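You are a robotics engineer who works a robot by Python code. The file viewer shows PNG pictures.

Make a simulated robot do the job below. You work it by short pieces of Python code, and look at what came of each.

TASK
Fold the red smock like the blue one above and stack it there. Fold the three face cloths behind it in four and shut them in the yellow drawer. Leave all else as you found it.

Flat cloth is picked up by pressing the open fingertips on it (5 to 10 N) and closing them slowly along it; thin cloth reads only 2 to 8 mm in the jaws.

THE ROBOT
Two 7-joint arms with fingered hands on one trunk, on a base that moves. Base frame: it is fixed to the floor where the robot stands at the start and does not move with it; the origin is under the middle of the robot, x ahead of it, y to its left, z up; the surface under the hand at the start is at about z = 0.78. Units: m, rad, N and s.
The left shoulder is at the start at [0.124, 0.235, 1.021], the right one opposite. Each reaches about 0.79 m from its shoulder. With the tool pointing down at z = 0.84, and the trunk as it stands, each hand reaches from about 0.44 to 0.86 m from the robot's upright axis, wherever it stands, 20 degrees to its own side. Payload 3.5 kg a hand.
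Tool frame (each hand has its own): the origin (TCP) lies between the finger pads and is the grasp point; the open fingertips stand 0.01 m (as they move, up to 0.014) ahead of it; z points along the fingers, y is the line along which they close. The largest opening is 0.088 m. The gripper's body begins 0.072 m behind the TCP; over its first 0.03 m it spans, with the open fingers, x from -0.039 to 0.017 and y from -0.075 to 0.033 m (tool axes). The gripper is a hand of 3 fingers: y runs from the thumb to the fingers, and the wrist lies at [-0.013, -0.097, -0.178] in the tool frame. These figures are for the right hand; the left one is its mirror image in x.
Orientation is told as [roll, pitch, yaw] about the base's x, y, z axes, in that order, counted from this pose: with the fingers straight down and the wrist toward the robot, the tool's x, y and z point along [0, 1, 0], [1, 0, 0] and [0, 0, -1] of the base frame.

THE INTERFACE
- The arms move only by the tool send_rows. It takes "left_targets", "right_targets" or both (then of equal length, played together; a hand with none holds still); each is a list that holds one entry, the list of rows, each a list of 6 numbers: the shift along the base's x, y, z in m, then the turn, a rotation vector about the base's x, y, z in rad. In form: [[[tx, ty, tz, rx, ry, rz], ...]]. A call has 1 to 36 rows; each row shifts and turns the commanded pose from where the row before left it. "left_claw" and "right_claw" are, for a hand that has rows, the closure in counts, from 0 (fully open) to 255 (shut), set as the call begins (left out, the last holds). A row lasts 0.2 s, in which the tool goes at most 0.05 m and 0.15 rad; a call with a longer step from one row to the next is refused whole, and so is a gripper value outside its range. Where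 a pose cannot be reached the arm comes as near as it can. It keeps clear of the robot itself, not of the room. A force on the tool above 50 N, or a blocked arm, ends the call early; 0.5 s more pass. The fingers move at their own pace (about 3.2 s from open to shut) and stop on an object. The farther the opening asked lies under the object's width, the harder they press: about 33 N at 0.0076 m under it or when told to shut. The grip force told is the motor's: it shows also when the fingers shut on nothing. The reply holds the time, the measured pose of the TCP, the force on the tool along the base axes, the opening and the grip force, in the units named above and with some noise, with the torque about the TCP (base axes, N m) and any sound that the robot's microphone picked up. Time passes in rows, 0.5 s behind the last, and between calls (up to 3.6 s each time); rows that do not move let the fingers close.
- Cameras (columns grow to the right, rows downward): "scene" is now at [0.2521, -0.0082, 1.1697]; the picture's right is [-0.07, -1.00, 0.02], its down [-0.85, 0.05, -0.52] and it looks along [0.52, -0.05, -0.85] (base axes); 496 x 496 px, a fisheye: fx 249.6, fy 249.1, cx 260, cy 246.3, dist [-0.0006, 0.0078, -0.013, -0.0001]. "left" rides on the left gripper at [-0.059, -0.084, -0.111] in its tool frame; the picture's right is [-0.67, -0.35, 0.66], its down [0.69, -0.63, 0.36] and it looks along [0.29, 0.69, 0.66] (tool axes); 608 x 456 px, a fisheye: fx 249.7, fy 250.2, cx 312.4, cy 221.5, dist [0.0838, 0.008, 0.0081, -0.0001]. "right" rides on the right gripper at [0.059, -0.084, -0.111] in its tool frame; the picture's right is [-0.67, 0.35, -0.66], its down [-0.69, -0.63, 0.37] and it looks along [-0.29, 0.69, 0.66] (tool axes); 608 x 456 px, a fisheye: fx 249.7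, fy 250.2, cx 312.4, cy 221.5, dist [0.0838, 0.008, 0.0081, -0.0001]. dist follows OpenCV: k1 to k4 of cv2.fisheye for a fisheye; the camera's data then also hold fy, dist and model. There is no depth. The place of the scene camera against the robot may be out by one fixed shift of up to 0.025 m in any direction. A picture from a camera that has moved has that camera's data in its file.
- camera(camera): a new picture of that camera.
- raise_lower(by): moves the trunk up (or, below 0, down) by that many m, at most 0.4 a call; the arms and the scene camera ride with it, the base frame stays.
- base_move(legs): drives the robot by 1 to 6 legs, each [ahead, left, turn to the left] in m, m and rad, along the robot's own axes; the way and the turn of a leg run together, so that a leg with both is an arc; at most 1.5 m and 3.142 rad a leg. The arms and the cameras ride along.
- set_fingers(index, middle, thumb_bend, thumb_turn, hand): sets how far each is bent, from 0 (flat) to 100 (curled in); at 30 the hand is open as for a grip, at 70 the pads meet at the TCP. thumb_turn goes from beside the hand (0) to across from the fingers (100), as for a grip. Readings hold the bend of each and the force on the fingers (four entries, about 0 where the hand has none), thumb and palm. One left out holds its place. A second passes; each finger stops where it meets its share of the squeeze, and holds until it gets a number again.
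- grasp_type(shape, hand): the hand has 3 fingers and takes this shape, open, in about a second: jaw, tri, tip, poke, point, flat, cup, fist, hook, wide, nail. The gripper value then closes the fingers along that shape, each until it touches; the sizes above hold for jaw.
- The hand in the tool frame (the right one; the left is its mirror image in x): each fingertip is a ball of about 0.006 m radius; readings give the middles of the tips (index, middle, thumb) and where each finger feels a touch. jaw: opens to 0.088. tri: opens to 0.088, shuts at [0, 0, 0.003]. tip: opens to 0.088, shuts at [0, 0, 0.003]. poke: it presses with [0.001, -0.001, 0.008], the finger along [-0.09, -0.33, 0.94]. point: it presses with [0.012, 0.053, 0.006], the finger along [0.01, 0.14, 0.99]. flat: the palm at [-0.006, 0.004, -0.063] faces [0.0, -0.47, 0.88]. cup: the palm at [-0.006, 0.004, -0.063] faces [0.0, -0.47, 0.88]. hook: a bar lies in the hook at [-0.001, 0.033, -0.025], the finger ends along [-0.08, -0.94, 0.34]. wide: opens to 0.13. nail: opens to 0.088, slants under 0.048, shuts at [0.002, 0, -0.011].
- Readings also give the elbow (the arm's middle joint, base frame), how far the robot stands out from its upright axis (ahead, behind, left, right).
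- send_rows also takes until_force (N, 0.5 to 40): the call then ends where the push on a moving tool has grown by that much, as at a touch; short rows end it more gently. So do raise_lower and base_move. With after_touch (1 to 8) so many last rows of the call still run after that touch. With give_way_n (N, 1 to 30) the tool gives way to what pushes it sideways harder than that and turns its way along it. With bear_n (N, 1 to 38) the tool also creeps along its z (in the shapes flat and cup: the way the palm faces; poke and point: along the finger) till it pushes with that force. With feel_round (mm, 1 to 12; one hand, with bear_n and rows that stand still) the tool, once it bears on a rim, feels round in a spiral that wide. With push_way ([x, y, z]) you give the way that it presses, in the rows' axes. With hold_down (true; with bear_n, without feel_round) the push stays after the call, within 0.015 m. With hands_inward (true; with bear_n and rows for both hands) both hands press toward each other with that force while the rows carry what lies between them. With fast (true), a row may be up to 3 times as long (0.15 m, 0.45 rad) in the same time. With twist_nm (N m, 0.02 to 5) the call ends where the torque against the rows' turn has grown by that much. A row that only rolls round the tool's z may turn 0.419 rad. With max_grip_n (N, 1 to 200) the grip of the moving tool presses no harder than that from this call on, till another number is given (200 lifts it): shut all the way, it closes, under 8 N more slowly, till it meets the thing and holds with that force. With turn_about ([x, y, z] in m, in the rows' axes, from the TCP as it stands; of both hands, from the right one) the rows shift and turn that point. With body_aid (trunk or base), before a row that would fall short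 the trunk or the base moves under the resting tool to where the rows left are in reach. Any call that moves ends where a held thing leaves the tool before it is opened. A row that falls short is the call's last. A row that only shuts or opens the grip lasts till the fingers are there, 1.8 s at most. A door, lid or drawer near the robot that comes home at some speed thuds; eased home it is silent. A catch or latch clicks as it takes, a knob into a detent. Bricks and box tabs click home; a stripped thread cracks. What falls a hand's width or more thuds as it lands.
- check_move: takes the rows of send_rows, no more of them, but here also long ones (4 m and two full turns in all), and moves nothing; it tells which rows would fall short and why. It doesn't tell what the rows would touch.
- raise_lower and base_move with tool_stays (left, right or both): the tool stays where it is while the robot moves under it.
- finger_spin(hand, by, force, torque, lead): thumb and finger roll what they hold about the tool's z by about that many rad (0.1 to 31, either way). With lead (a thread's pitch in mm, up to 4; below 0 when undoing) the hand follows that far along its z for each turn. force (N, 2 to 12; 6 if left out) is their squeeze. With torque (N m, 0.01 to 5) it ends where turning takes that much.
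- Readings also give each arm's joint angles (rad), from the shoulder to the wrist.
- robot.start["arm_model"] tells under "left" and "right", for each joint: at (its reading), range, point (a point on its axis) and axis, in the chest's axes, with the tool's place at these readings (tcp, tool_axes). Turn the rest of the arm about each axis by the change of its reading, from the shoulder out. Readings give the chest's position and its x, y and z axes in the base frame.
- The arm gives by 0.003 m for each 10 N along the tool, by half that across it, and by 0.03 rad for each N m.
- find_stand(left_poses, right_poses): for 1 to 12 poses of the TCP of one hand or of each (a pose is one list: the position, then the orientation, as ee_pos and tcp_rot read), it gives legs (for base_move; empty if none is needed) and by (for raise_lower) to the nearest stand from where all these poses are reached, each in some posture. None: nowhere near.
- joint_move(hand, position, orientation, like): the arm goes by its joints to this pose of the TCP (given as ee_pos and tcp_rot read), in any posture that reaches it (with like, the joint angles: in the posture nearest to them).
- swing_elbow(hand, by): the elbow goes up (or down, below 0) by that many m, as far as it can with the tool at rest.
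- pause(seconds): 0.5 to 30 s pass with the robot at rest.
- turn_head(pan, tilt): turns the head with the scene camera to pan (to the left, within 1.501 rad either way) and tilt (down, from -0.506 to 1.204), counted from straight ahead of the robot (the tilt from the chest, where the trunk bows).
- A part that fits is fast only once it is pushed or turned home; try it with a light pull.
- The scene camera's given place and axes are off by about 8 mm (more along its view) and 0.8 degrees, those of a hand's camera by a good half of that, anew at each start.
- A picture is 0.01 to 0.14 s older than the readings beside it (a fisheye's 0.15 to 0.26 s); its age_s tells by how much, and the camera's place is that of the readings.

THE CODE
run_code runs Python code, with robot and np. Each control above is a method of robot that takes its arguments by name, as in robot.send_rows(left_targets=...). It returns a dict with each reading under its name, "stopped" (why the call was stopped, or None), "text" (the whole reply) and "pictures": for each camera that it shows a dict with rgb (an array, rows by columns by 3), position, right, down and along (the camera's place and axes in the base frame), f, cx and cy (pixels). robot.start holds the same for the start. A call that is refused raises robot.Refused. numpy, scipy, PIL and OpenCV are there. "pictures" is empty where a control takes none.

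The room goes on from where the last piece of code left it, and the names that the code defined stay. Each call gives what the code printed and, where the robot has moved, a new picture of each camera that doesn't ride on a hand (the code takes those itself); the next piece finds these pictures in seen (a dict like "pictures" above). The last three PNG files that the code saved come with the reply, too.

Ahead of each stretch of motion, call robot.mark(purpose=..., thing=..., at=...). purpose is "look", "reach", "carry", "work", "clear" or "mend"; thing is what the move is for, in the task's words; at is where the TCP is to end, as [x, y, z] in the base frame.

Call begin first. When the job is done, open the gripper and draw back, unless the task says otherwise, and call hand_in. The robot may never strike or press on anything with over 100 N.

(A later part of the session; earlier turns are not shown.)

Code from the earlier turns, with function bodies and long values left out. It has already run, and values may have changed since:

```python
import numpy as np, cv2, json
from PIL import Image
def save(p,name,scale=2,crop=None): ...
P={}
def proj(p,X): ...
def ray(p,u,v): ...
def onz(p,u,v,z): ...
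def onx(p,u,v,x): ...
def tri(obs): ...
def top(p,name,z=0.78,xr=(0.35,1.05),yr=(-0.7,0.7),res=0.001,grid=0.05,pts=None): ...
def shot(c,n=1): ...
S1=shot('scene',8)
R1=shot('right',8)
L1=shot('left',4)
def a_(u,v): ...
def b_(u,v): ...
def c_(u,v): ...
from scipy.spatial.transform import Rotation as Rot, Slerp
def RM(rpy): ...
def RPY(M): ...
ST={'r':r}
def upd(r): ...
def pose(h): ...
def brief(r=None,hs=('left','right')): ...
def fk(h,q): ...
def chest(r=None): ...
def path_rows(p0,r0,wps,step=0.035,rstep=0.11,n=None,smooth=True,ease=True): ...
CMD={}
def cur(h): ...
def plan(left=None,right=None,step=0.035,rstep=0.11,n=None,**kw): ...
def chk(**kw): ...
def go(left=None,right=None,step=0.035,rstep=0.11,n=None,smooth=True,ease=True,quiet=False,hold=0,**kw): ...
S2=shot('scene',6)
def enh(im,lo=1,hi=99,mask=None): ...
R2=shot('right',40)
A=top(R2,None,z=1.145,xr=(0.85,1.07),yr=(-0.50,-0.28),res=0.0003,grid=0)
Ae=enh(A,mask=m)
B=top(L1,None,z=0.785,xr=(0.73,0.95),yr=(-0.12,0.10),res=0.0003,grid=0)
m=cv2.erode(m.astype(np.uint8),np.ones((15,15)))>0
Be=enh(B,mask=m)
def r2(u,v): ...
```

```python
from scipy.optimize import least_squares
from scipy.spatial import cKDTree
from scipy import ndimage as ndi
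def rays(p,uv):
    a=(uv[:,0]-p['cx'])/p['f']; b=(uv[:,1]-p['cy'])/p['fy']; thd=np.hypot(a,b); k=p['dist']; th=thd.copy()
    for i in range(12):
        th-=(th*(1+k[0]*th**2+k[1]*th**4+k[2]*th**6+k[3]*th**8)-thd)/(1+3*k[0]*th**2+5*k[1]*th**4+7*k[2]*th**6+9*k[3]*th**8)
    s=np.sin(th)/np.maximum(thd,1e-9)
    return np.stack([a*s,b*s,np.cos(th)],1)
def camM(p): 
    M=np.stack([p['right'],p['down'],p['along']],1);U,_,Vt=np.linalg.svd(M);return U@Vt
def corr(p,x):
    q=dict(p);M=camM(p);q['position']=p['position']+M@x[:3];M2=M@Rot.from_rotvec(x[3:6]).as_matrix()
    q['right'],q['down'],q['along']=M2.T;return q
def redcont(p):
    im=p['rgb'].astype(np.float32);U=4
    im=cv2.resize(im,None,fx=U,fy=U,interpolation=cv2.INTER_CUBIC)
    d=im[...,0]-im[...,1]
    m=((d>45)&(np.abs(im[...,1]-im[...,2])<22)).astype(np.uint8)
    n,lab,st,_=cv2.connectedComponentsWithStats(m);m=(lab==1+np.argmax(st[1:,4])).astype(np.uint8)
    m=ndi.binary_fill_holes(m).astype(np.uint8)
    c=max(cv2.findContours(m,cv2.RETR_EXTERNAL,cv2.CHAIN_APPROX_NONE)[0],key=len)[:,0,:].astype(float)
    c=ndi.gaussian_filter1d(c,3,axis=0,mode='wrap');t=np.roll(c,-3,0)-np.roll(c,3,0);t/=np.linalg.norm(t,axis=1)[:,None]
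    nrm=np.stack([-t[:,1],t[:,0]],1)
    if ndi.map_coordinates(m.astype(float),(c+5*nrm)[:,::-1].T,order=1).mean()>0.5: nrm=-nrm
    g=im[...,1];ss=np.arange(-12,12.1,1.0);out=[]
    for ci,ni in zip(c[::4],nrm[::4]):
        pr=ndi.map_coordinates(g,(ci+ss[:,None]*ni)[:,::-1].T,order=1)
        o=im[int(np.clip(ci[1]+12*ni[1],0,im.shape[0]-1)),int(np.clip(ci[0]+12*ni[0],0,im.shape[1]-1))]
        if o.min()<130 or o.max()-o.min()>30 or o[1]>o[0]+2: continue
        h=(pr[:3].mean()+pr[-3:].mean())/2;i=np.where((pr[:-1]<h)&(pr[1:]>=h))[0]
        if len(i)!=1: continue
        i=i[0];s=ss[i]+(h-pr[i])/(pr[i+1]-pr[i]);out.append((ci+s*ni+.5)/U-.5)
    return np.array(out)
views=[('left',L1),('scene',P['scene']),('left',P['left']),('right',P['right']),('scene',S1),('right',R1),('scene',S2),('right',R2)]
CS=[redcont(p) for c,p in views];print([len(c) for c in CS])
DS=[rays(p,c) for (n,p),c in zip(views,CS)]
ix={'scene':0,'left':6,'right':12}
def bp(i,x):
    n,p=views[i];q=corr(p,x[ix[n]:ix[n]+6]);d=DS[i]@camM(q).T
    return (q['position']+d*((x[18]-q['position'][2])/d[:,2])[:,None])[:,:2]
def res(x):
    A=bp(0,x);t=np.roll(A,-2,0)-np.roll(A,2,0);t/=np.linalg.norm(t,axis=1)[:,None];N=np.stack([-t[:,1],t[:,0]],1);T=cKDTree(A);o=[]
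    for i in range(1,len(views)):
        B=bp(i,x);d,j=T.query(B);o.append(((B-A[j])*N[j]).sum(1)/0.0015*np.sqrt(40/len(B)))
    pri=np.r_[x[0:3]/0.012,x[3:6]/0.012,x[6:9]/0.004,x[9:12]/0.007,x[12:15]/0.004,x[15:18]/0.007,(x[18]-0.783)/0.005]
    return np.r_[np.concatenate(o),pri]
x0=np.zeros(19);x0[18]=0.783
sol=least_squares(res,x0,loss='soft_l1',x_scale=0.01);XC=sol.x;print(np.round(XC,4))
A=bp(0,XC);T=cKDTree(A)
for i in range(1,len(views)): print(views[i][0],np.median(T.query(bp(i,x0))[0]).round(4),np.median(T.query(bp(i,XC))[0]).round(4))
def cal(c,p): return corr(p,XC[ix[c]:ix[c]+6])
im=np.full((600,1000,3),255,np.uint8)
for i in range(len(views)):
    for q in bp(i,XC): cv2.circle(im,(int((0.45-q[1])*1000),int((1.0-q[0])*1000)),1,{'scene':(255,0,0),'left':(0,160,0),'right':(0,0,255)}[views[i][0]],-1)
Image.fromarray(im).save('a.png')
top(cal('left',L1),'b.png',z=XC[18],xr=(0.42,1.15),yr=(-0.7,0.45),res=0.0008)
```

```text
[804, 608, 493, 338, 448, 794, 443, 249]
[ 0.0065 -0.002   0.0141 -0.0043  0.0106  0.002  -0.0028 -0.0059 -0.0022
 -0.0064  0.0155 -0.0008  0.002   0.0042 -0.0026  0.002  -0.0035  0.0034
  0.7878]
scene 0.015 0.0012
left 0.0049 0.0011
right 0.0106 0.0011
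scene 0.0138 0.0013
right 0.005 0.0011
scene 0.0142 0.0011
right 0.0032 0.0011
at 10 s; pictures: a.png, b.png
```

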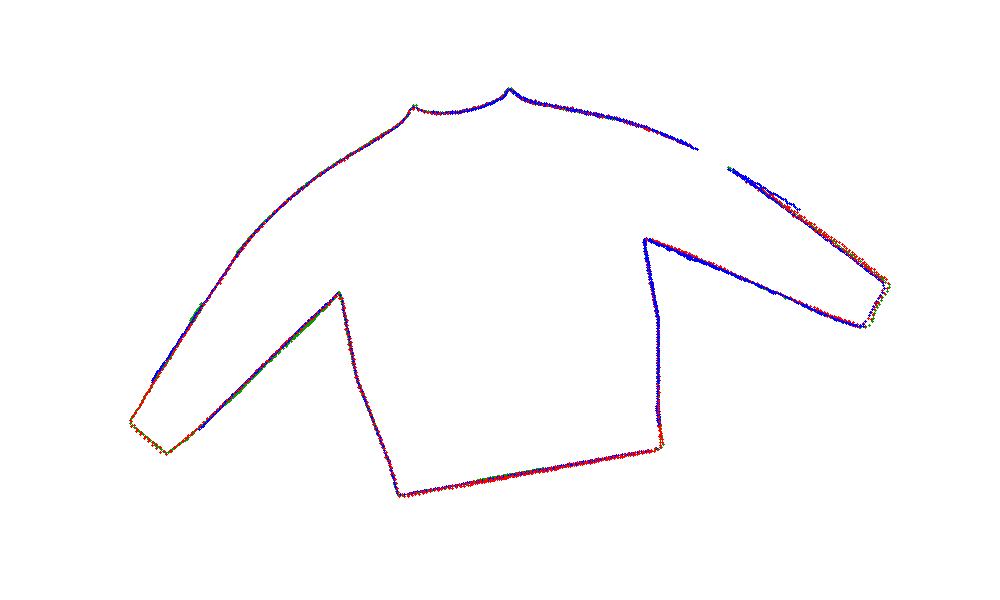

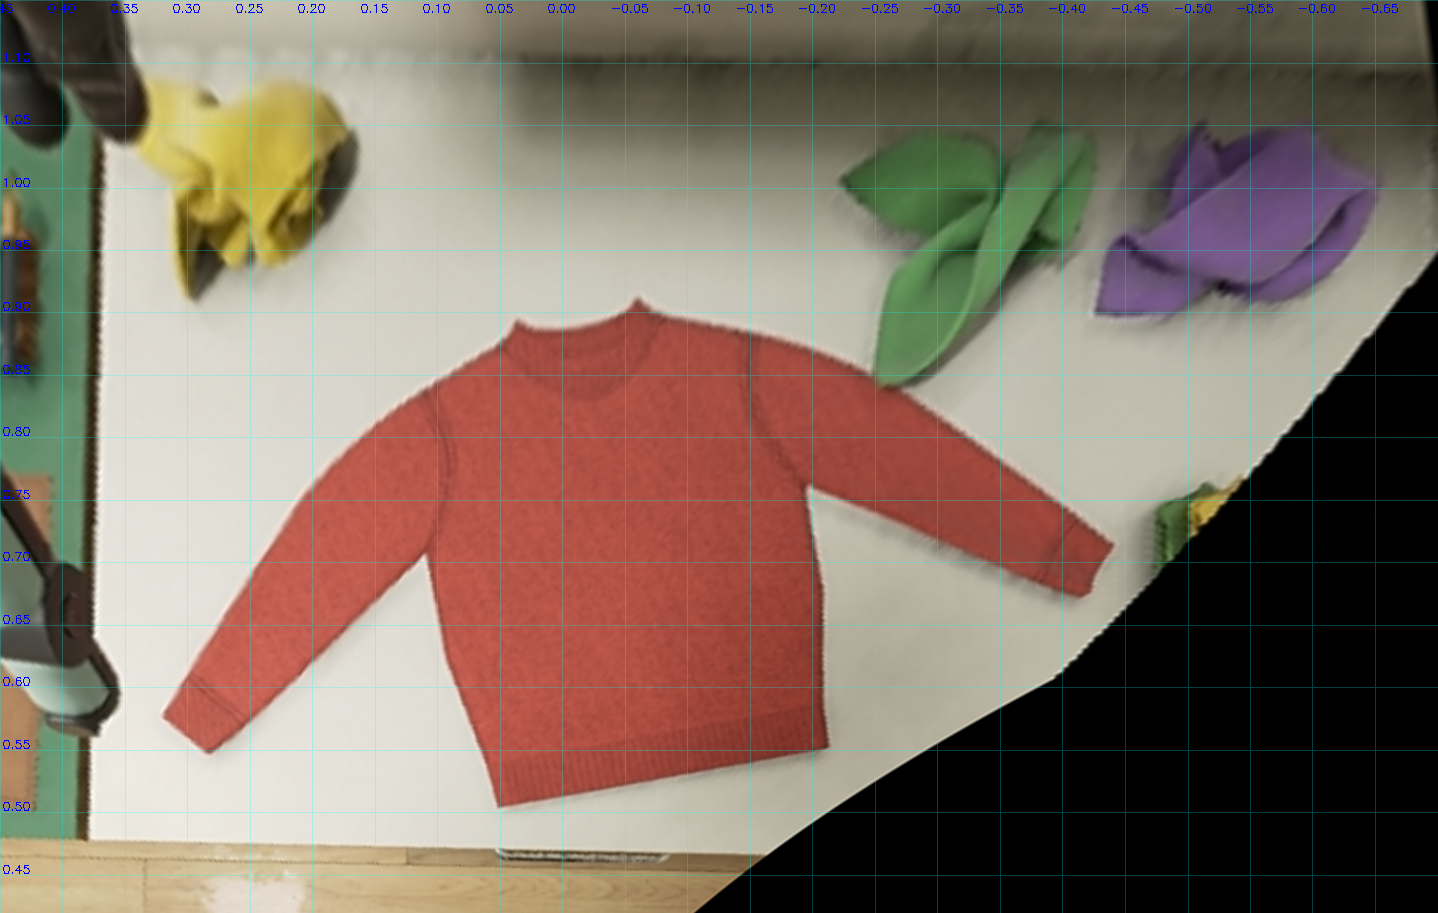

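```python
def shot(c,n=1):
    ps=[robot.camera(camera=c)['pictures'][c] for i in range(n)]
    p=dict(ps[-1]); p['rgb']=np.mean([q['rgb'].astype(float) for q in ps],0).round().astype(np.uint8); return cal(c,p)
def cc(c,o): return (cal(c,o[0]),o[1],o[2])
for nm,o in [('FL',[cc('scene',a_(275,475)),cc('right',b_(238,295)),cc('right',r2(278,298))]),('BL',[cc('scene',a_(158,285)),cc('right',b_(300,142)),cc('right',r2(392,172))]),('FR',[cc('scene',a_(780,415)),cc('right',r2(497,438)),cc('scene',c_(985,350))]),('BR',[cc('scene',a_(620,238)),cc('right',r2(557,293))]),('foot',[cc('scene',a_(855,158)),cc('right',b_(790,770)),cc('right',r2(663,330))]),('rod',[cc('scene',a_(1175,415)),cc('right',r2(642,539))]),('shelfFL',[cc('scene',(S1,235/2.5,608/2.5)),cc('scene',(P['scene'],263/2.5,80/2.5))])]:
    X,e=tri(o);print(nm,X.round(3),np.round(e,4))
robot.mark(purpose="reach",thing="red smock's shoulders",at=[0.855,-0.131,0.79])
go(left=[([0.68,0.08,1.23],[0,0,0.17])],right=[([0.70,-0.16,1.23],[0,0,0.17])],left_claw=120,right_claw=120)
r=upd(robot.turn_head(pan=0.0,tilt=0.72))
r=upd(robot.raise_lower(by=-0.33));brief();print(r['chest position'],r['stands out'],r['left_fingertips'],r['right_fingertips'])
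chk(left=[([0.820,0.077,0.80],None)],right=[([0.855,-0.131,0.80],None)])
```

```text
FL [ 0.898 -0.3    1.133] [0.0036 0.0016 0.0024]
BL [ 1.059 -0.307  1.132] [0.0013 0.0014 0.0008]
FR [ 0.878 -0.463  1.138] [0.0018 0.0011 0.0011]
BR [ 1.04  -0.478  1.134] [0.0006 0.0006]
foot [ 1.072 -0.59   1.145] [0.0045 0.0036 0.0024]
rod [ 0.859 -0.605  1.128] [0.0007 0.0007]
shelfFL [0.877 0.289 1.122] [0.0037 0.0037]
t 13.0 stopped None base [0.1009, -0.0392, -0.006] trunk [-0.451, 0.003]
  left [0.6787, 0.0808, 1.2314] [-0.002, -0.002, 0.173] F [0.4, 0.3, -0.1] w 0.0456 g 0.0 ff [0.0, 0.0, 0.0, 0.0, 0.0, 0.1] elb [0.411, 0.31, 1.386] q [1.382, 0.747, -1.126, 1.539, 1.452, -1.731, 1.772]
  right [0.6985, -0.16, 1.2315] [-0.003, -0.007, 0.168] F [2.5, -0.1, -0.5] w 0.0456 g 0.1 ff [0.1, 0.1, 0.1, 0.0, 0.0, 0.0] elb [0.406, -0.4, 1.406] q [1.442, 0.812, -1.237, 1.457, -2.398, 1.333, -2.646]
  > left joints allow a turn about the tool's z of: [1.92, -1.571]
  > right joints allow a turn about the tool's z of: [1.571, -0.349]
t 18.9 stopped None base [0.1025, -0.0439, -0.002] trunk [-0.121, 0.333]
  left [0.678, 0.0801, 0.9033] [-0.004, -0.003, 0.171] F [-0.4, -0.1, -1.0] w 0.0456 g 0.2 ff [0.0, 0.0, 0.0, 0.1, 0.1, 0.1] elb [0.4821, 0.347, 1.054] q [1.677, 0.988, -1.107, 1.957, 1.639, -1.965, 2.108]
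  right [0.6975, -0.1604, 0.9037] [-0.003, -0.003, 0.168] F [2.2, 0.5, 0.4] w 0.0456 g 0.0 ff [0.0, 0.0, 0.0, 0.0, 0.0, 0.0] elb [0.463, -0.441, 1.109] q [1.895, 1.119, -1.426, 1.899, -2.356, 1.363, -2.358]
[0.1617, -0.0393, 1.0352] [0.66, 0.24, 0.45, 0.47] [[-0.0052, 0.0288, 0.0037], [0.0086, 0.0286, 0.0028], [-0.0003, -0.0308, 0.0021]] [[0.0051, 0.0292, 0.0038], [-0.0078, 0.0285, 0.0032], [0.0005, -0.0308, 0.0016]]
every row is in reach
left fingertips at the last pose, as now bent (base frame): [[0.85, 0.077, 0.794], [0.848, 0.091, 0.795], [0.791, 0.072, 0.796]]
right fingertips at the last pose, as now bent (base frame): [[0.884, -0.121, 0.794], [0.886, -0.135, 0.795], [0.826, -0.135, 0.796]]
at 19 s; pictures: scene
```

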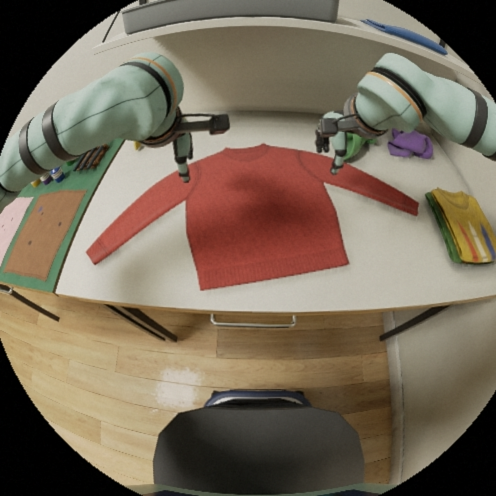

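```python
go(left=[([0.80,0.077,0.85],None),([0.820,0.077,0.812],None)],right=[([0.835,-0.133,0.85],None),([0.855,-0.131,0.812],None)])
def tips(h,r=None):
    r=r or ST['r'];p=np.array(r[h+'_ee_pos']);M=RM(r[h+'_tcp_rot']);return p+np.array(r[h+'_fingertips'])@M.T
L=shot('left',2);R=shot('right',4)
pts=np.r_[tips('left'),tips('right')]
top(L,'a.png',z=0.786,xr=(0.7,1.0),yr=(-0.25,0.25),res=0.0005,pts=pts)
top(R,'b.png',z=0.786,xr=(0.7,1.0),yr=(-0.25,0.25),res=0.0005,pts=pts)
save(L,'c.png',2)
```

```text
t 20.8 stopped None base [0.1026, -0.0439, -0.002] trunk [-0.121, 0.333]
  left [0.8207, 0.0776, 0.8103] [-0.002, 0.0, 0.171] F [-0.5, -0.2, -2.5] w 0.0456 g 0.2 ff [0.0, 0.0, 0.0, 0.0, 0.1, 0.0] elb [0.509, 0.272, 0.989] q [1.566, 0.665, -1.089, 1.227, 1.248, -1.522, 1.552]
  right [0.8559, -0.1301, 0.8101] [-0.002, 0.0, 0.169] F [1.9, -0.4, -0.3] w 0.0456 g 0.1 ff [0.0, 0.1, 0.1, 0.1, 0.0, 0.0] elb [0.5201, -0.317, 1.031] q [1.758, 0.611, -1.421, 0.939, -2.175, 1.04, -2.73]
  > left joints allow a turn about the tool's z of: [1.396, -0.873]
  > right joints allow a turn about the tool's z of: [0.873, -0.175]
at 21 s; pictures: scene, a.png, b.png, c.png
```

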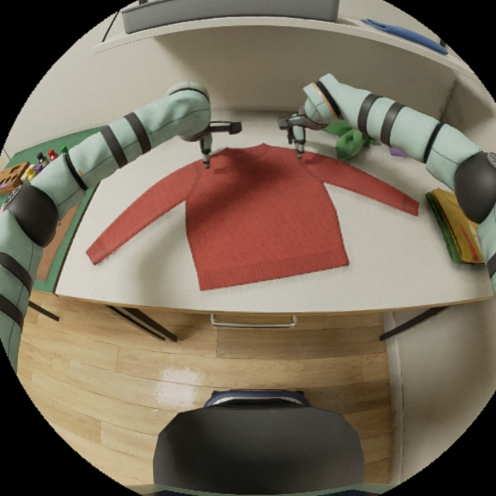

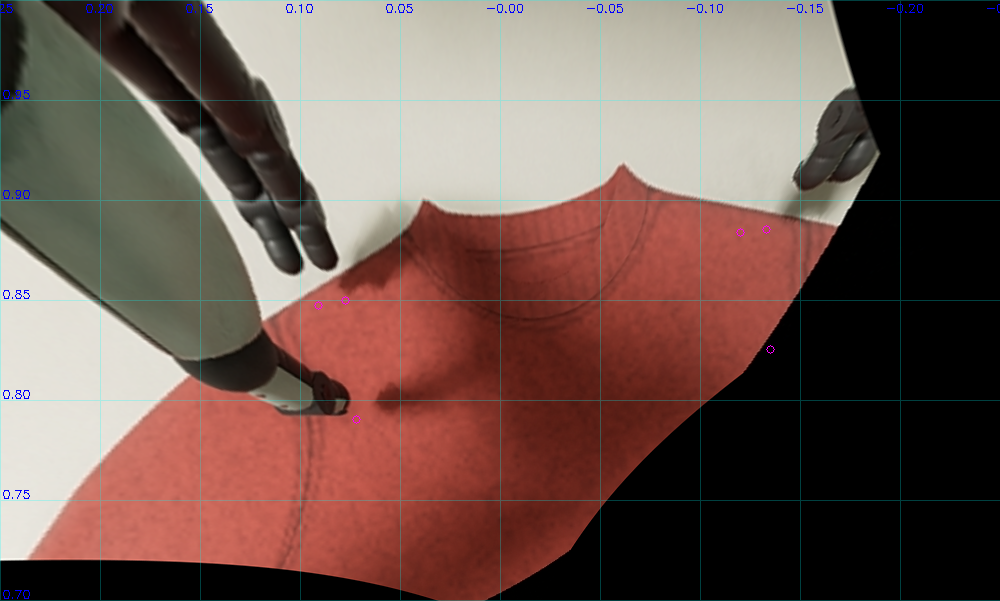

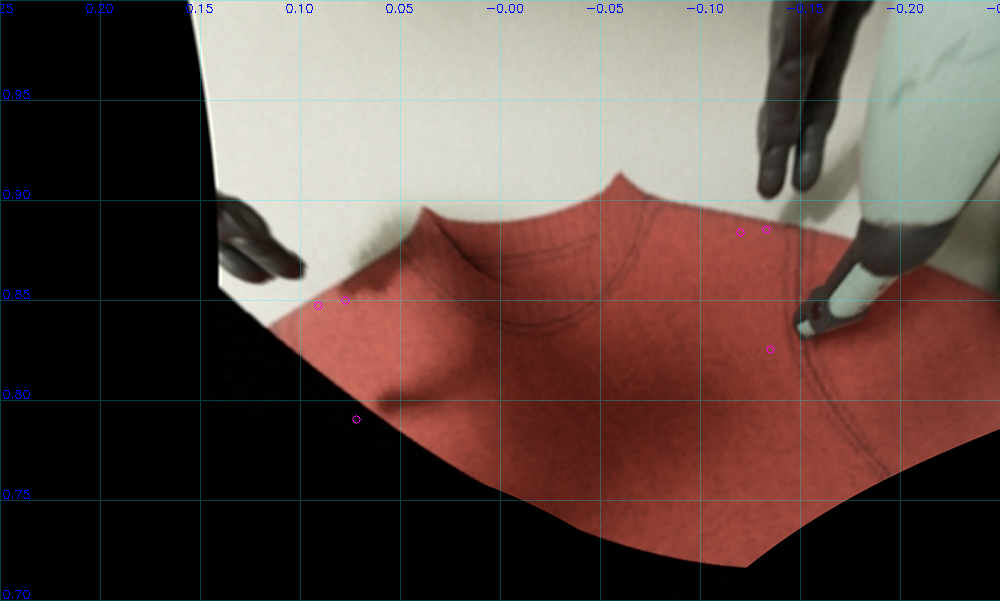

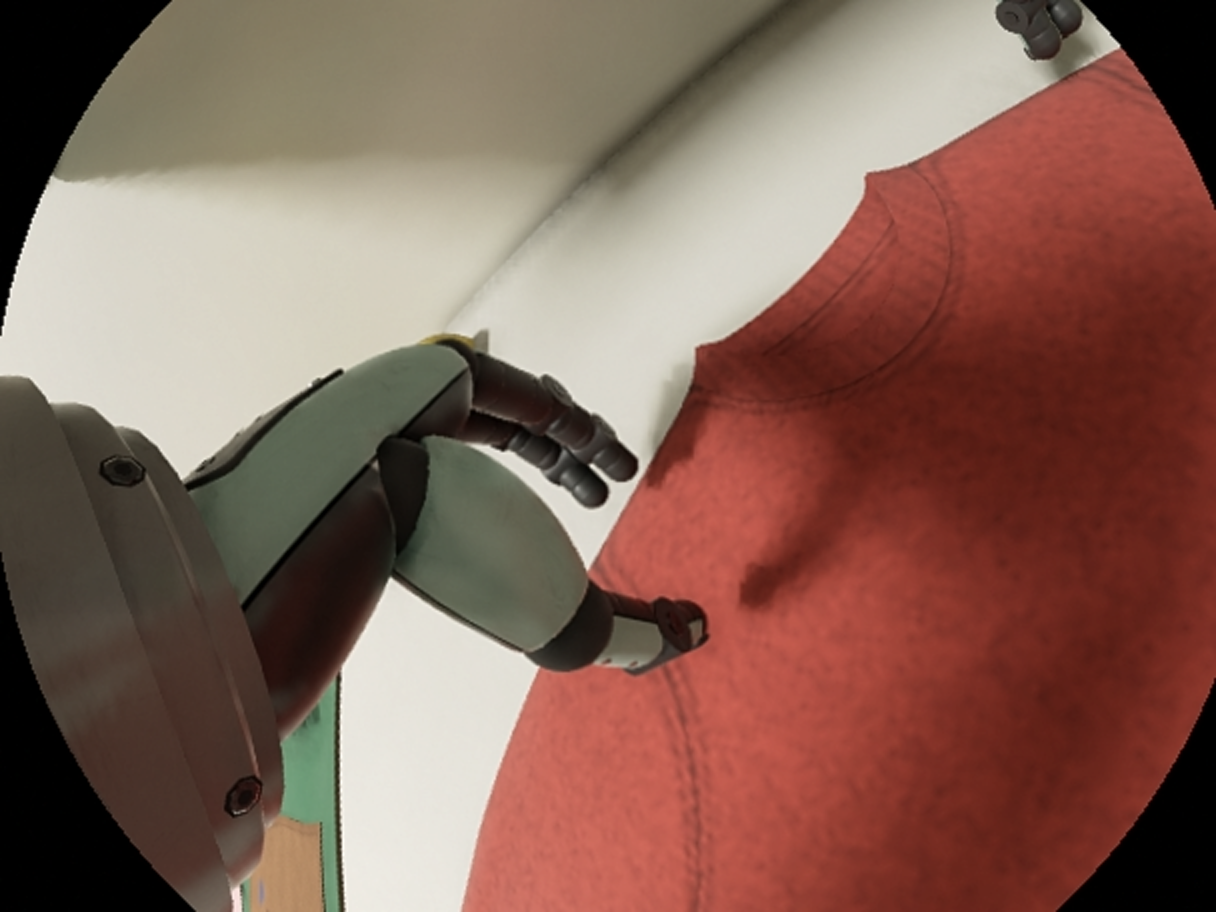

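```python
def rows(h,rs,**kw):
    hs=[h] if h in('left','right') else ['left','right']
    r=upd(robot.send_rows(**{k+'_targets':[[list(map(float,x)) for x in rs]] for k in hs},**kw));brief(r,hs);return r
Z=[0,0,0,0,0,0]
r=rows('both',[[0,0,-0.005,0,0,0]]*5,until_force=5)
```

```text
t 22.4 stopped stopped in row 5 (left hand): the force on the tool changed by as much as was asked; the commanded pose now lies on the row's line, as far along as the tool got base [0.1026, -0.0439, -0.002] trunk [-0.122, 0.332]
  left [0.821, 0.0771, 0.7915] [-0.002, -0.002, 0.171] F [-0.9, -0.4, 0.5] w 0.046 g 0.1 ff [0.1, 0.0, 0.0, 0.0, 0.0, 0.0] elb [0.508, 0.269, 0.979] q [1.538, 0.648, -1.096, 1.206, 1.206, -1.482, 1.545]
  right [0.8567, -0.1298, 0.791] [-0.003, -0.002, 0.169] F [2.4, 1.5, 0.2] w 0.046 g 0.1 ff [0.0, 0.0, 0.0, 0.0, 0.1, 0.1] elb [0.52, -0.313, 1.019] q [1.728, 0.586, -1.426, 0.908, -2.18, 1.002, -2.717]
  > left joints allow a turn about the tool's z of: [1.396, -0.873]
  > right joints allow a turn about the tool's z of: [0.873, -0.175]
  > stopped in row 5 (left hand): the force on the tool changed by as much as was asked; the commanded pose now lies on the row's line, as far along as the tool got
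at 22 s; pictures: scene
```

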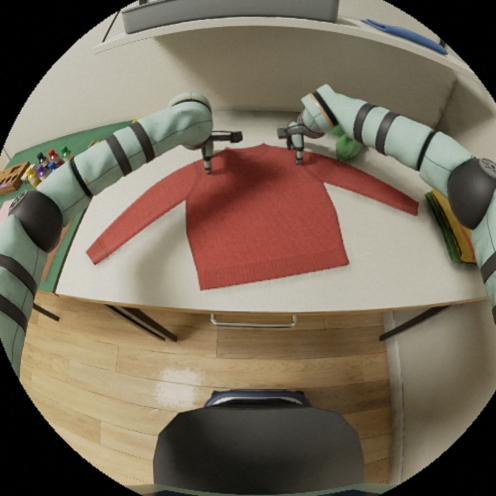

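```python
r=rows('both',[Z]*4,bear_n=7)
r=rows('both',[Z]*9,bear_n=7,left_claw=255,right_claw=255)
L=shot('left',1);R=shot('right',2);save(L,'left.png',2);save(R,'right.png',2)
```

```text
t 23.6 stopped None base [0.1026, -0.0439, -0.002] trunk [-0.122, 0.332]
  left [0.8207, 0.0772, 0.791] [-0.004, 0.002, 0.169] F [-0.5, -0.3, 8.4] w 0.047 g 0.1 ff [0.1, 0.0, 0.0, 0.0, 0.0, 0.0] elb [0.508, 0.267, 0.978] q [1.536, 0.639, -1.094, 1.187, 1.206, -1.471, 1.529]
  right [0.8566, -0.1302, 0.7906] [-0.003, 0.0, 0.167] F [1.9, 0.8, 9.3] w 0.0466 g 0.1 ff [0.1, 0.0, 0.0, 0.0, 0.1, 0.0] elb [0.52, -0.31, 1.018] q [1.724, 0.574, -1.424, 0.88, -2.169, 0.998, -2.737]
  > left_mean force: [-0.58, -0.26, 5.44]
  > right_mean force: [1.86, 0.7, 6.89]
  > left joints allow a turn about the tool's z of: [1.396, -0.873]
  > right joints allow a turn about the tool's z of: [0.873, -0.175]
t 28.0 stopped None base [0.1026, -0.0439, -0.002] trunk [-0.122, 0.332]
  left [0.8205, 0.0766, 0.7909] [-0.004, -0.002, 0.169] F [-0.5, -2.3, 5.6] w 0.0 g 32.9 ff [0.0, 0.0, 0.0, 0.0, 0.0, 0.1] elb [0.508, 0.268, 0.977] q [1.534, 0.642, -1.094, 1.196, 1.203, -1.475, 1.536]
  right [0.8561, -0.1304, 0.7909] [-0.003, -0.003, 0.168] F [0.1, 0.6, 9.2] w 0.0 g 33.2 ff [0.0, 0.0, 0.1, 0.0, 0.1, 0.0] elb [0.52, -0.312, 1.018] q [1.726, 0.581, -1.428, 0.897, -2.176, 0.997, -2.723]
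  > left_mean force: [-0.87, -0.77, 6.79]
  > right_mean force: [0.12, 0.88, 6.93]
  > left joints allow a turn about the tool's z of: [1.396, -0.873]
  > right joints allow a turn about the tool's z of: [0.873, -0.175]
at 28 s; pictures: scene, left.png, right.png
```

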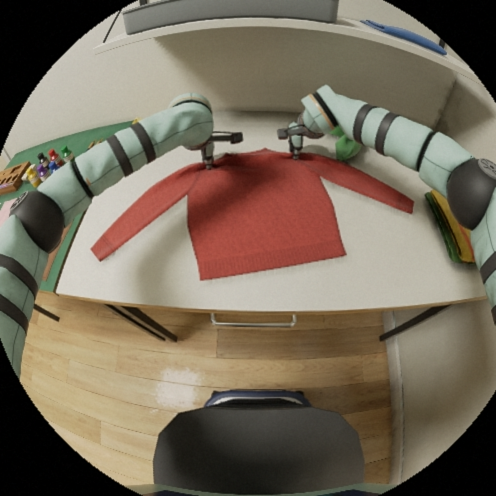

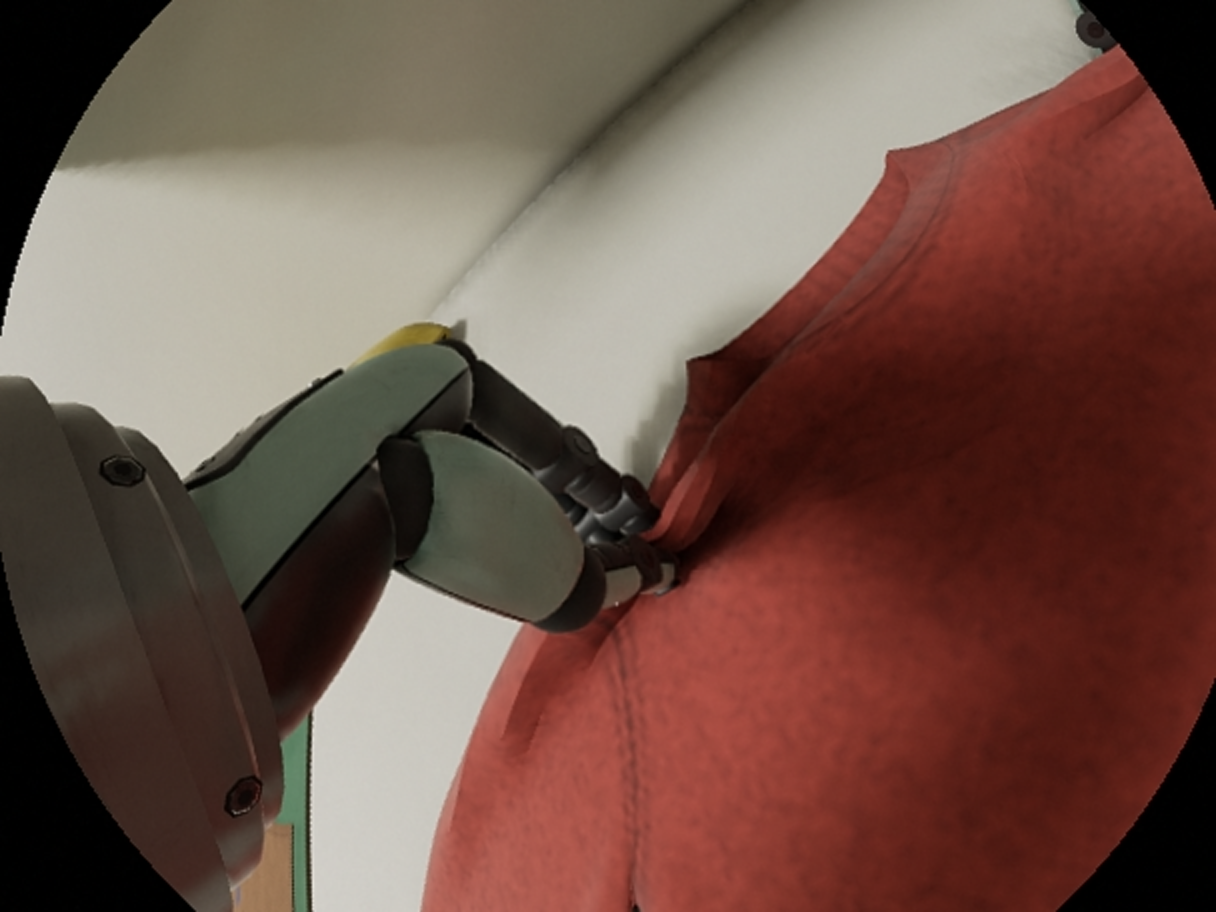

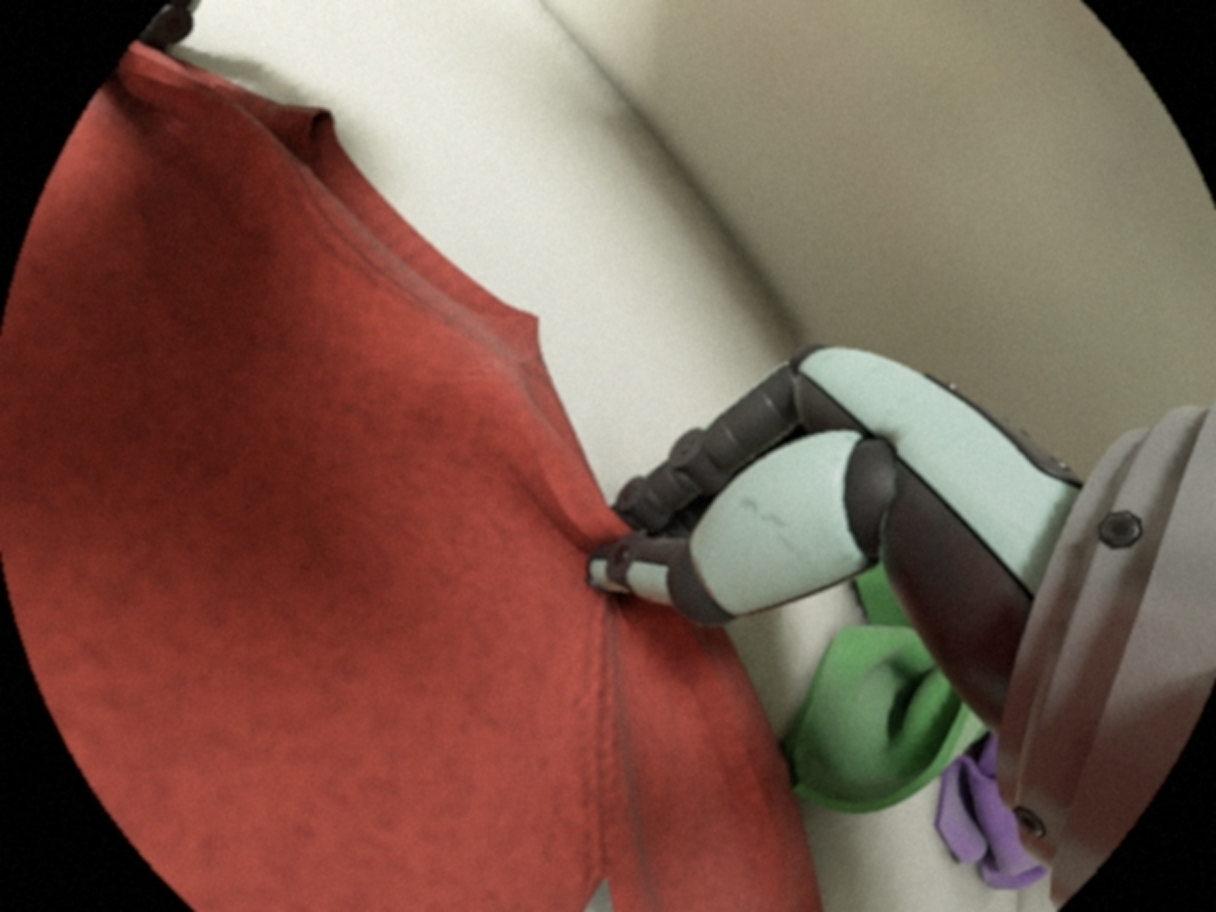

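```python
robot.mark(purpose="work",thing="red smock: turn it face down",at=[0.68,-0.145,1.0])
go(left=[([0.79,0.073,0.86],[0,-0.15,0.12]),([0.68,0.065,1.0],[0,-0.5,0])],right=[([0.815,-0.135,0.86],[0,-0.15,0.12]),([0.68,-0.145,1.0],[0,-0.5,0])],step=0.025)
S=shot('scene',2);save(S,'scene.png',2)
L=shot('left',1);save(L,'left.png',2)
```

```text
t 31.2 stopped None base [0.1026, -0.0439, -0.002] trunk [-0.122, 0.332]
  left [0.6798, 0.0651, 0.9958] [0.002, -0.494, 0.0] F [0.8, -1.0, -3.0] w 0.0 g 33.6 ff [0.0, 0.1, 0.0, 0.0, 0.0, 0.0] elb [0.474, 0.359, 1.059] q [1.66, 1.031, -0.988, 2.21, 1.25, -1.991, 2.077]
  right [0.6803, -0.1458, 0.9968] [0.002, -0.501, 0.002] F [3.1, 0.4, 0.5] w 0.0 g 32.5 ff [0.1, 0.1, 0.0, 0.0, 0.0, 0.1] elb [0.438, -0.426, 1.191] q [2.285, 1.147, -1.74, 2.224, -2.868, 1.553, -1.778]
  > left joints allow a turn about the tool's z of: [5.585, -0.524]
  > right joints allow a turn about the tool's z of: [5.585, -1.047]
at 32 s; pictures: scene, scene.png, left.png
```

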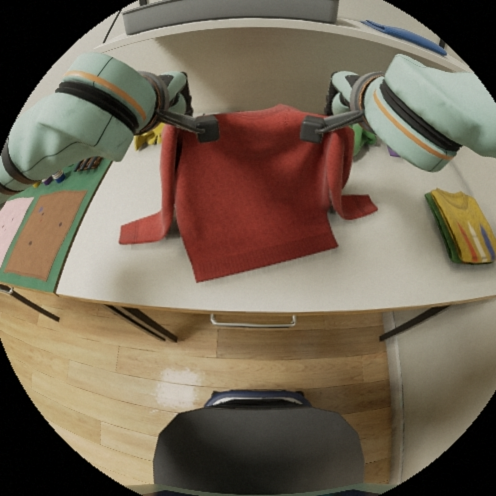

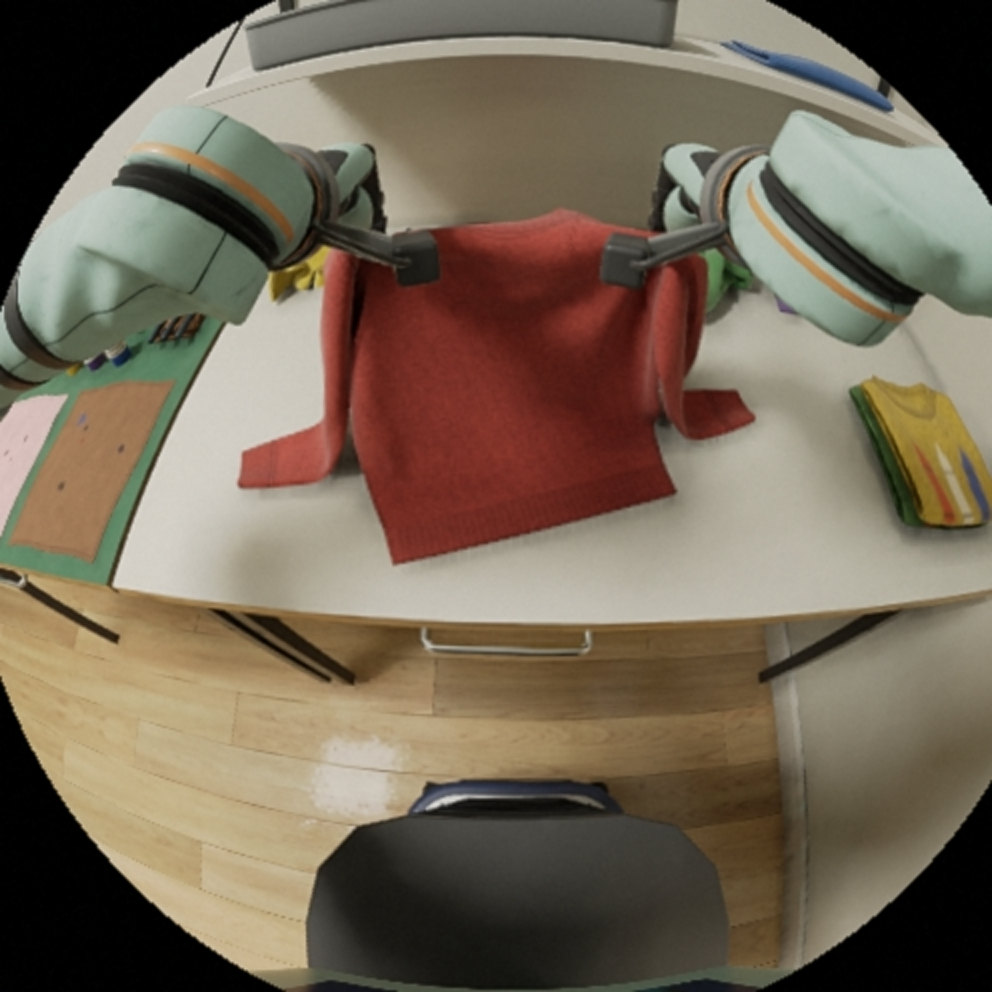

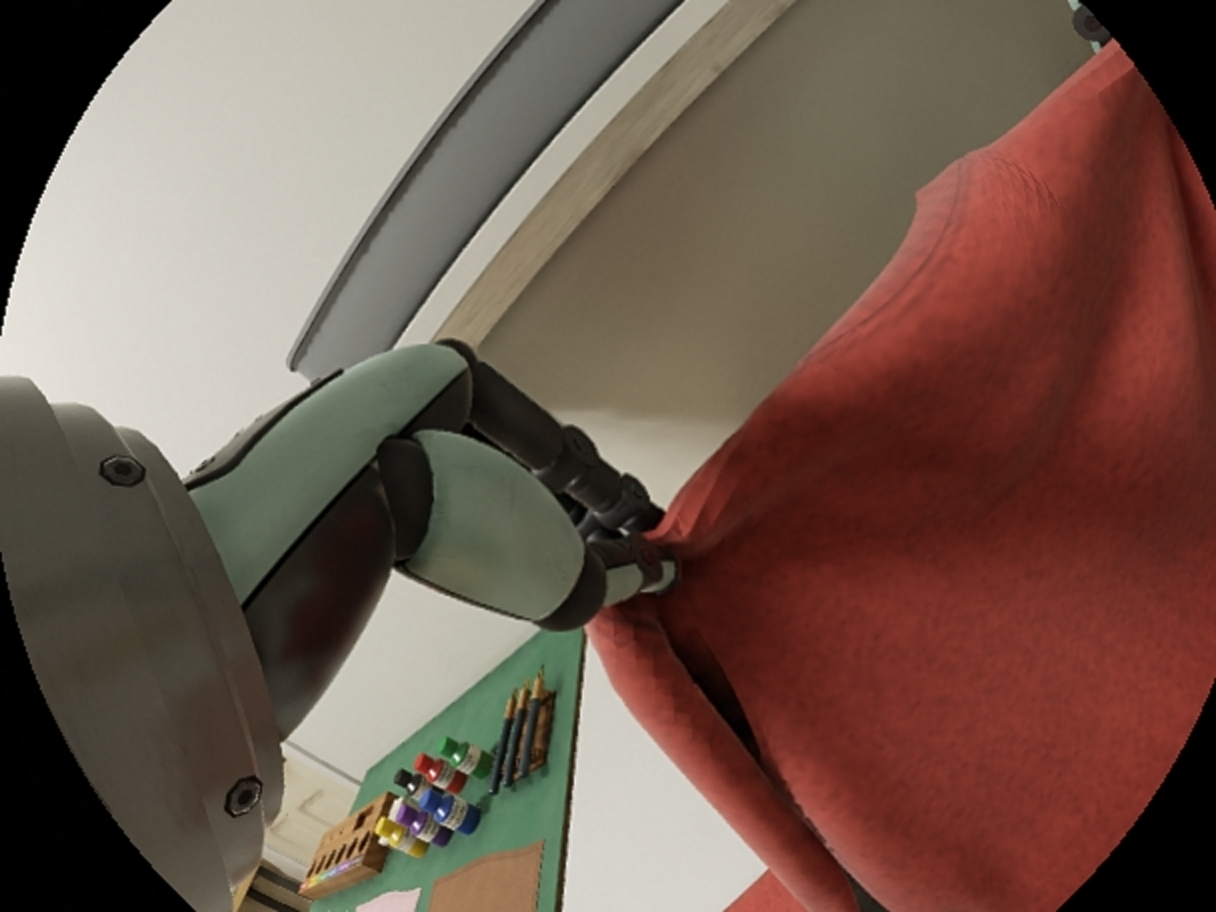

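```python
r=upd(robot.raise_lower(by=0.15))
r=upd(robot.base_move(legs=[[-0.085,0,0]]));brief();print(r['chest position'],r['chest axes'])
S=shot('scene',2);save(S,'scene.png',2)
L=shot('left',1);save(L,'left.png',2)
R=shot('right',2);save(R,'right.png',2)
```

```text
t 39.9 stopped None base [0.0195, -0.0403, 0.007] trunk [-0.273, 0.182]
  left [0.5928, 0.0655, 1.1463] [0.002, -0.499, -0.002] F [-0.7, -0.2, -3.7] w 0.0 g 32.9 ff [0.0, 0.0, 0.0, 0.0, 0.1, 0.1] elb [0.338, 0.329, 1.146] q [1.23, 0.757, -0.747, 1.972, 0.991, -1.895, 1.717]
  right [0.5934, -0.1458, 1.1473] [0.0, -0.503, -0.002] F [1.3, 0.3, 0.2] w 0.0 g 33.3 ff [0.0, 0.0, 0.0, 0.1, 0.0, 0.1] elb [0.312, -0.41, 1.343] q [1.995, 1.011, -1.74, 1.988, -2.855, 1.37, -1.758]
[0.0138, -0.0393, 1.1968] [[0.9959, 0.0001, -0.09], [-0.0001, 1.0, 0.0], [0.09, 0.0, 0.9959]]
at 41 s; pictures: scene, scene.png, left.png, right.png
```

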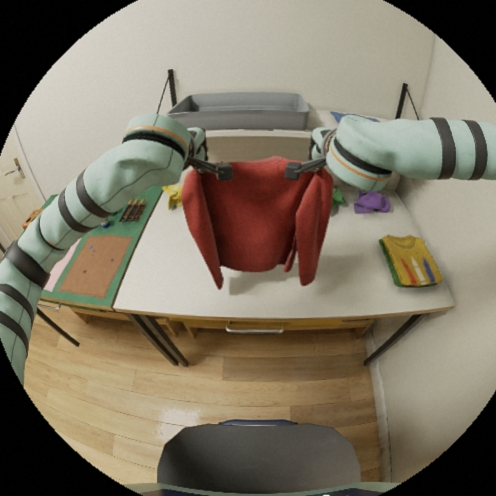

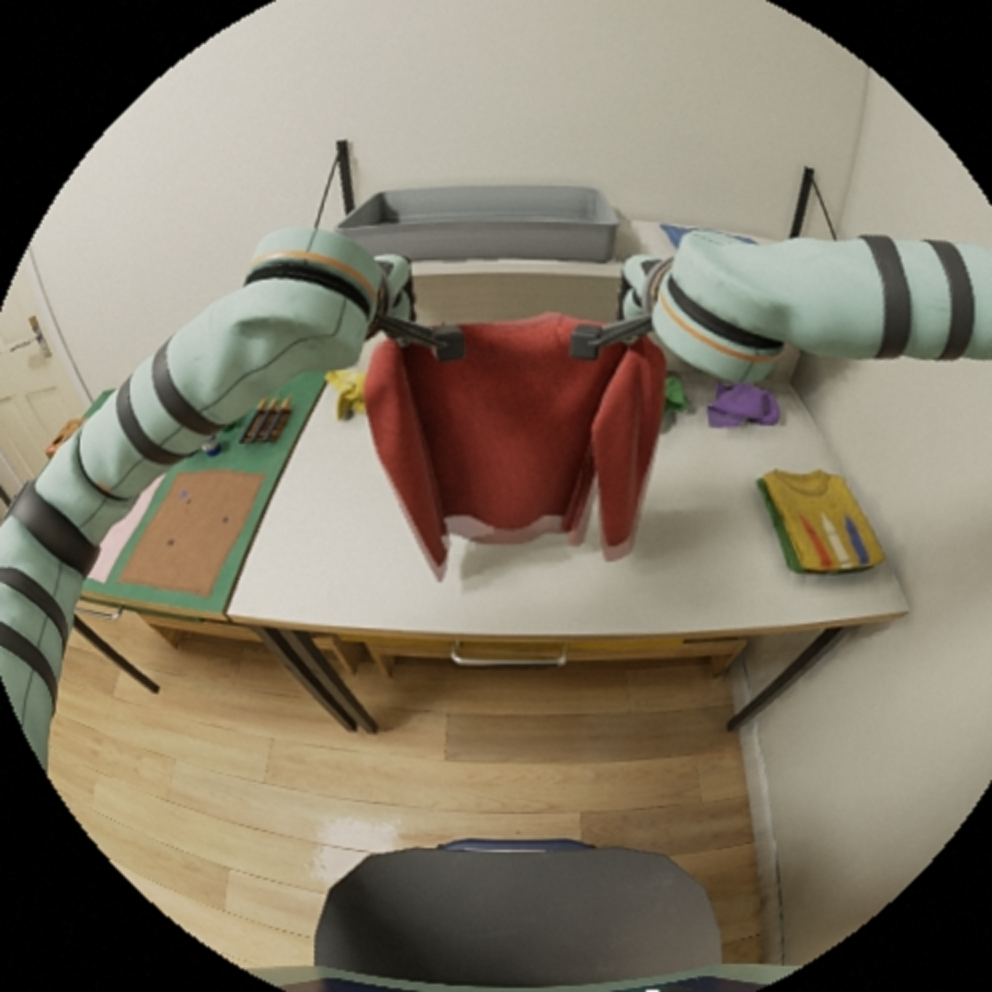

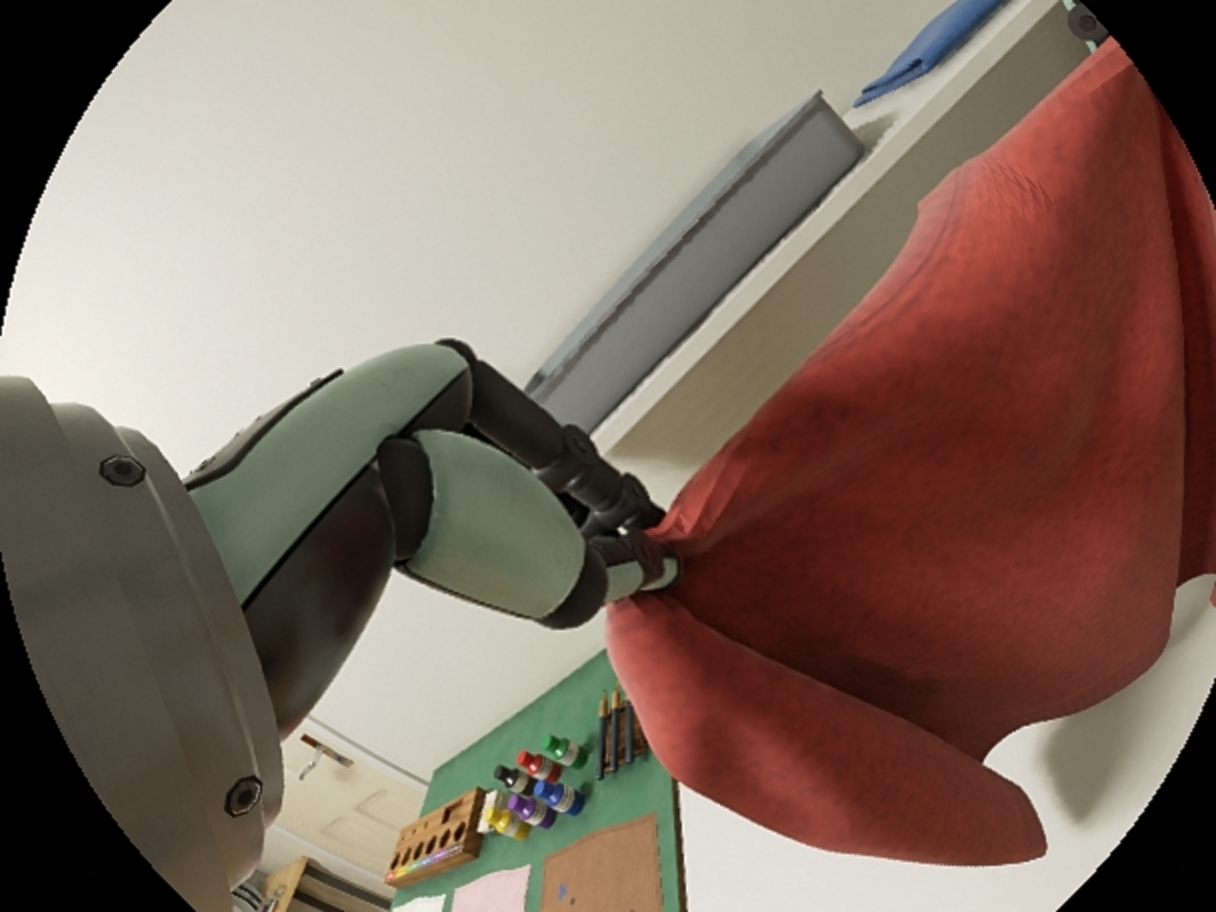

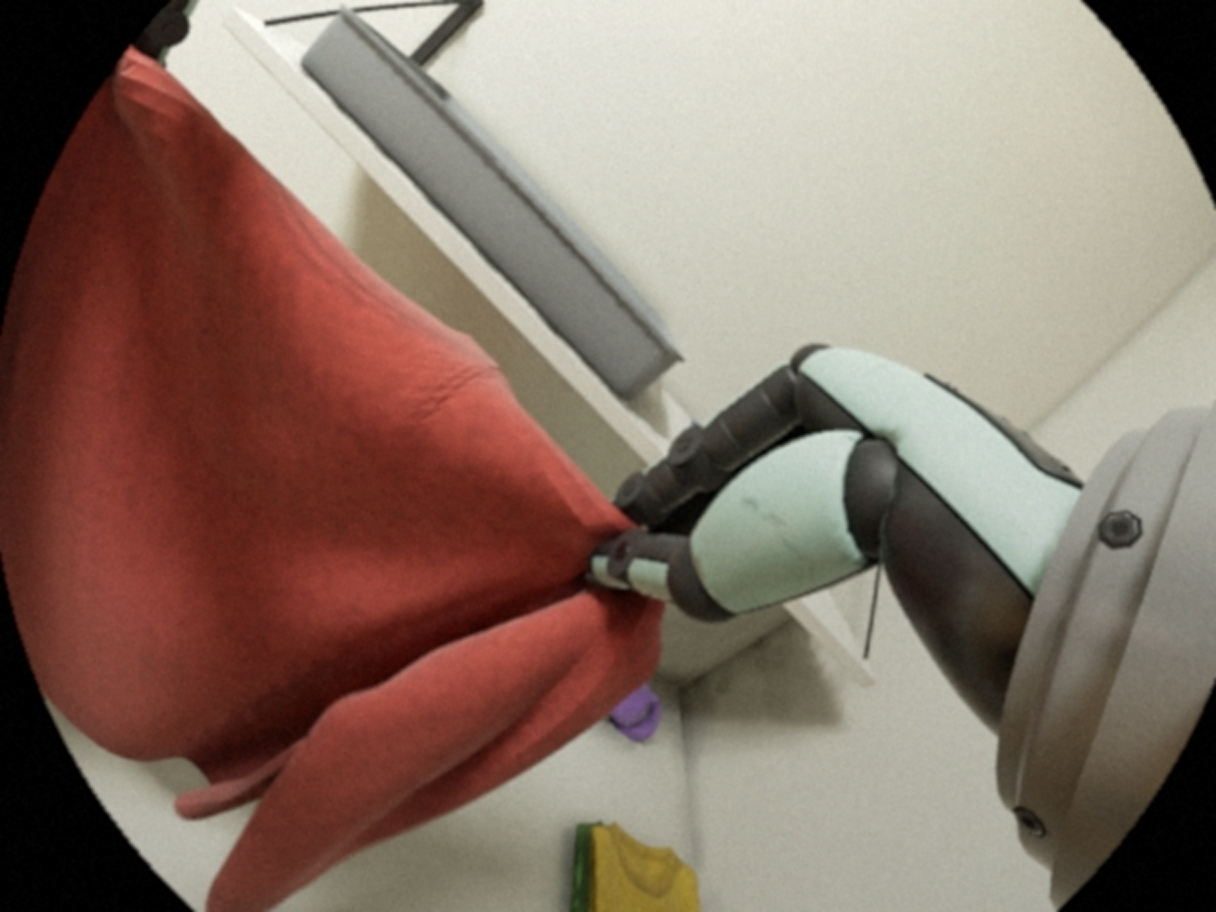

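```python
kw=dict(left=[([0.593,0.066,1.15],[0,-0.3,-0.9])],right=[([0.593,-0.146,1.15],[0,-0.3,0.9])])
t=chk(**kw)
if 'every row is in reach' in t:
    go(**kw,rstep=0.09,hold=3)
    S=shot('scene',1);save(S,'scene.png',2)
    L=shot('left',1);save(L,'left.png',2)
    R=shot('right',1);save(R,'right.png',2)
```

```text
every row is in reach
left fingertips at the last pose, as now bent (base frame): [[0.591, 0.062, 1.147], [0.6, 0.073, 1.147], [0.587, 0.073, 1.143]]
right fingertips at the last pose, as now bent (base frame): [[0.592, -0.14, 1.147], [0.601, -0.152, 1.146], [0.589, -0.151, 1.144]]
t 47.8 stopped None base [0.0199, -0.0403, 0.007] trunk [-0.273, 0.182]
  left [0.595, 0.0651, 1.1486] [0.0, -0.302, -0.897] F [1.2, -2.0, -2.8] w 0.0 g 33.3 ff [0.0, 0.0, 0.0, 0.0, 0.0, 0.0] elb [0.322, 0.363, 1.166] q [1.223, 0.887, -0.597, 1.623, 1.787, -1.295, 0.328]
  right [0.5957, -0.1454, 1.1488] [0.002, -0.299, 0.901] F [1.0, 3.6, 0.9] w 0.0 g 32.6 ff [0.1, 0.0, 0.0, 0.1, 0.1, 0.0] elb [0.276, -0.362, 1.427] q [2.428, 0.887, -2.552, 1.614, -2.349, -0.438, -1.44]
  > left_mean force: [0.67, -1.33, -3.12]
  > right_mean force: [0.46, 2.71, 0.27]
  > left joints allow a turn about the tool's z of: [1.571, -2.618]
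  > right joints allow a turn about the tool's z of: [0.349, -1.571]
at 49 s; pictures: scene, scene.png, left.png, right.png
```

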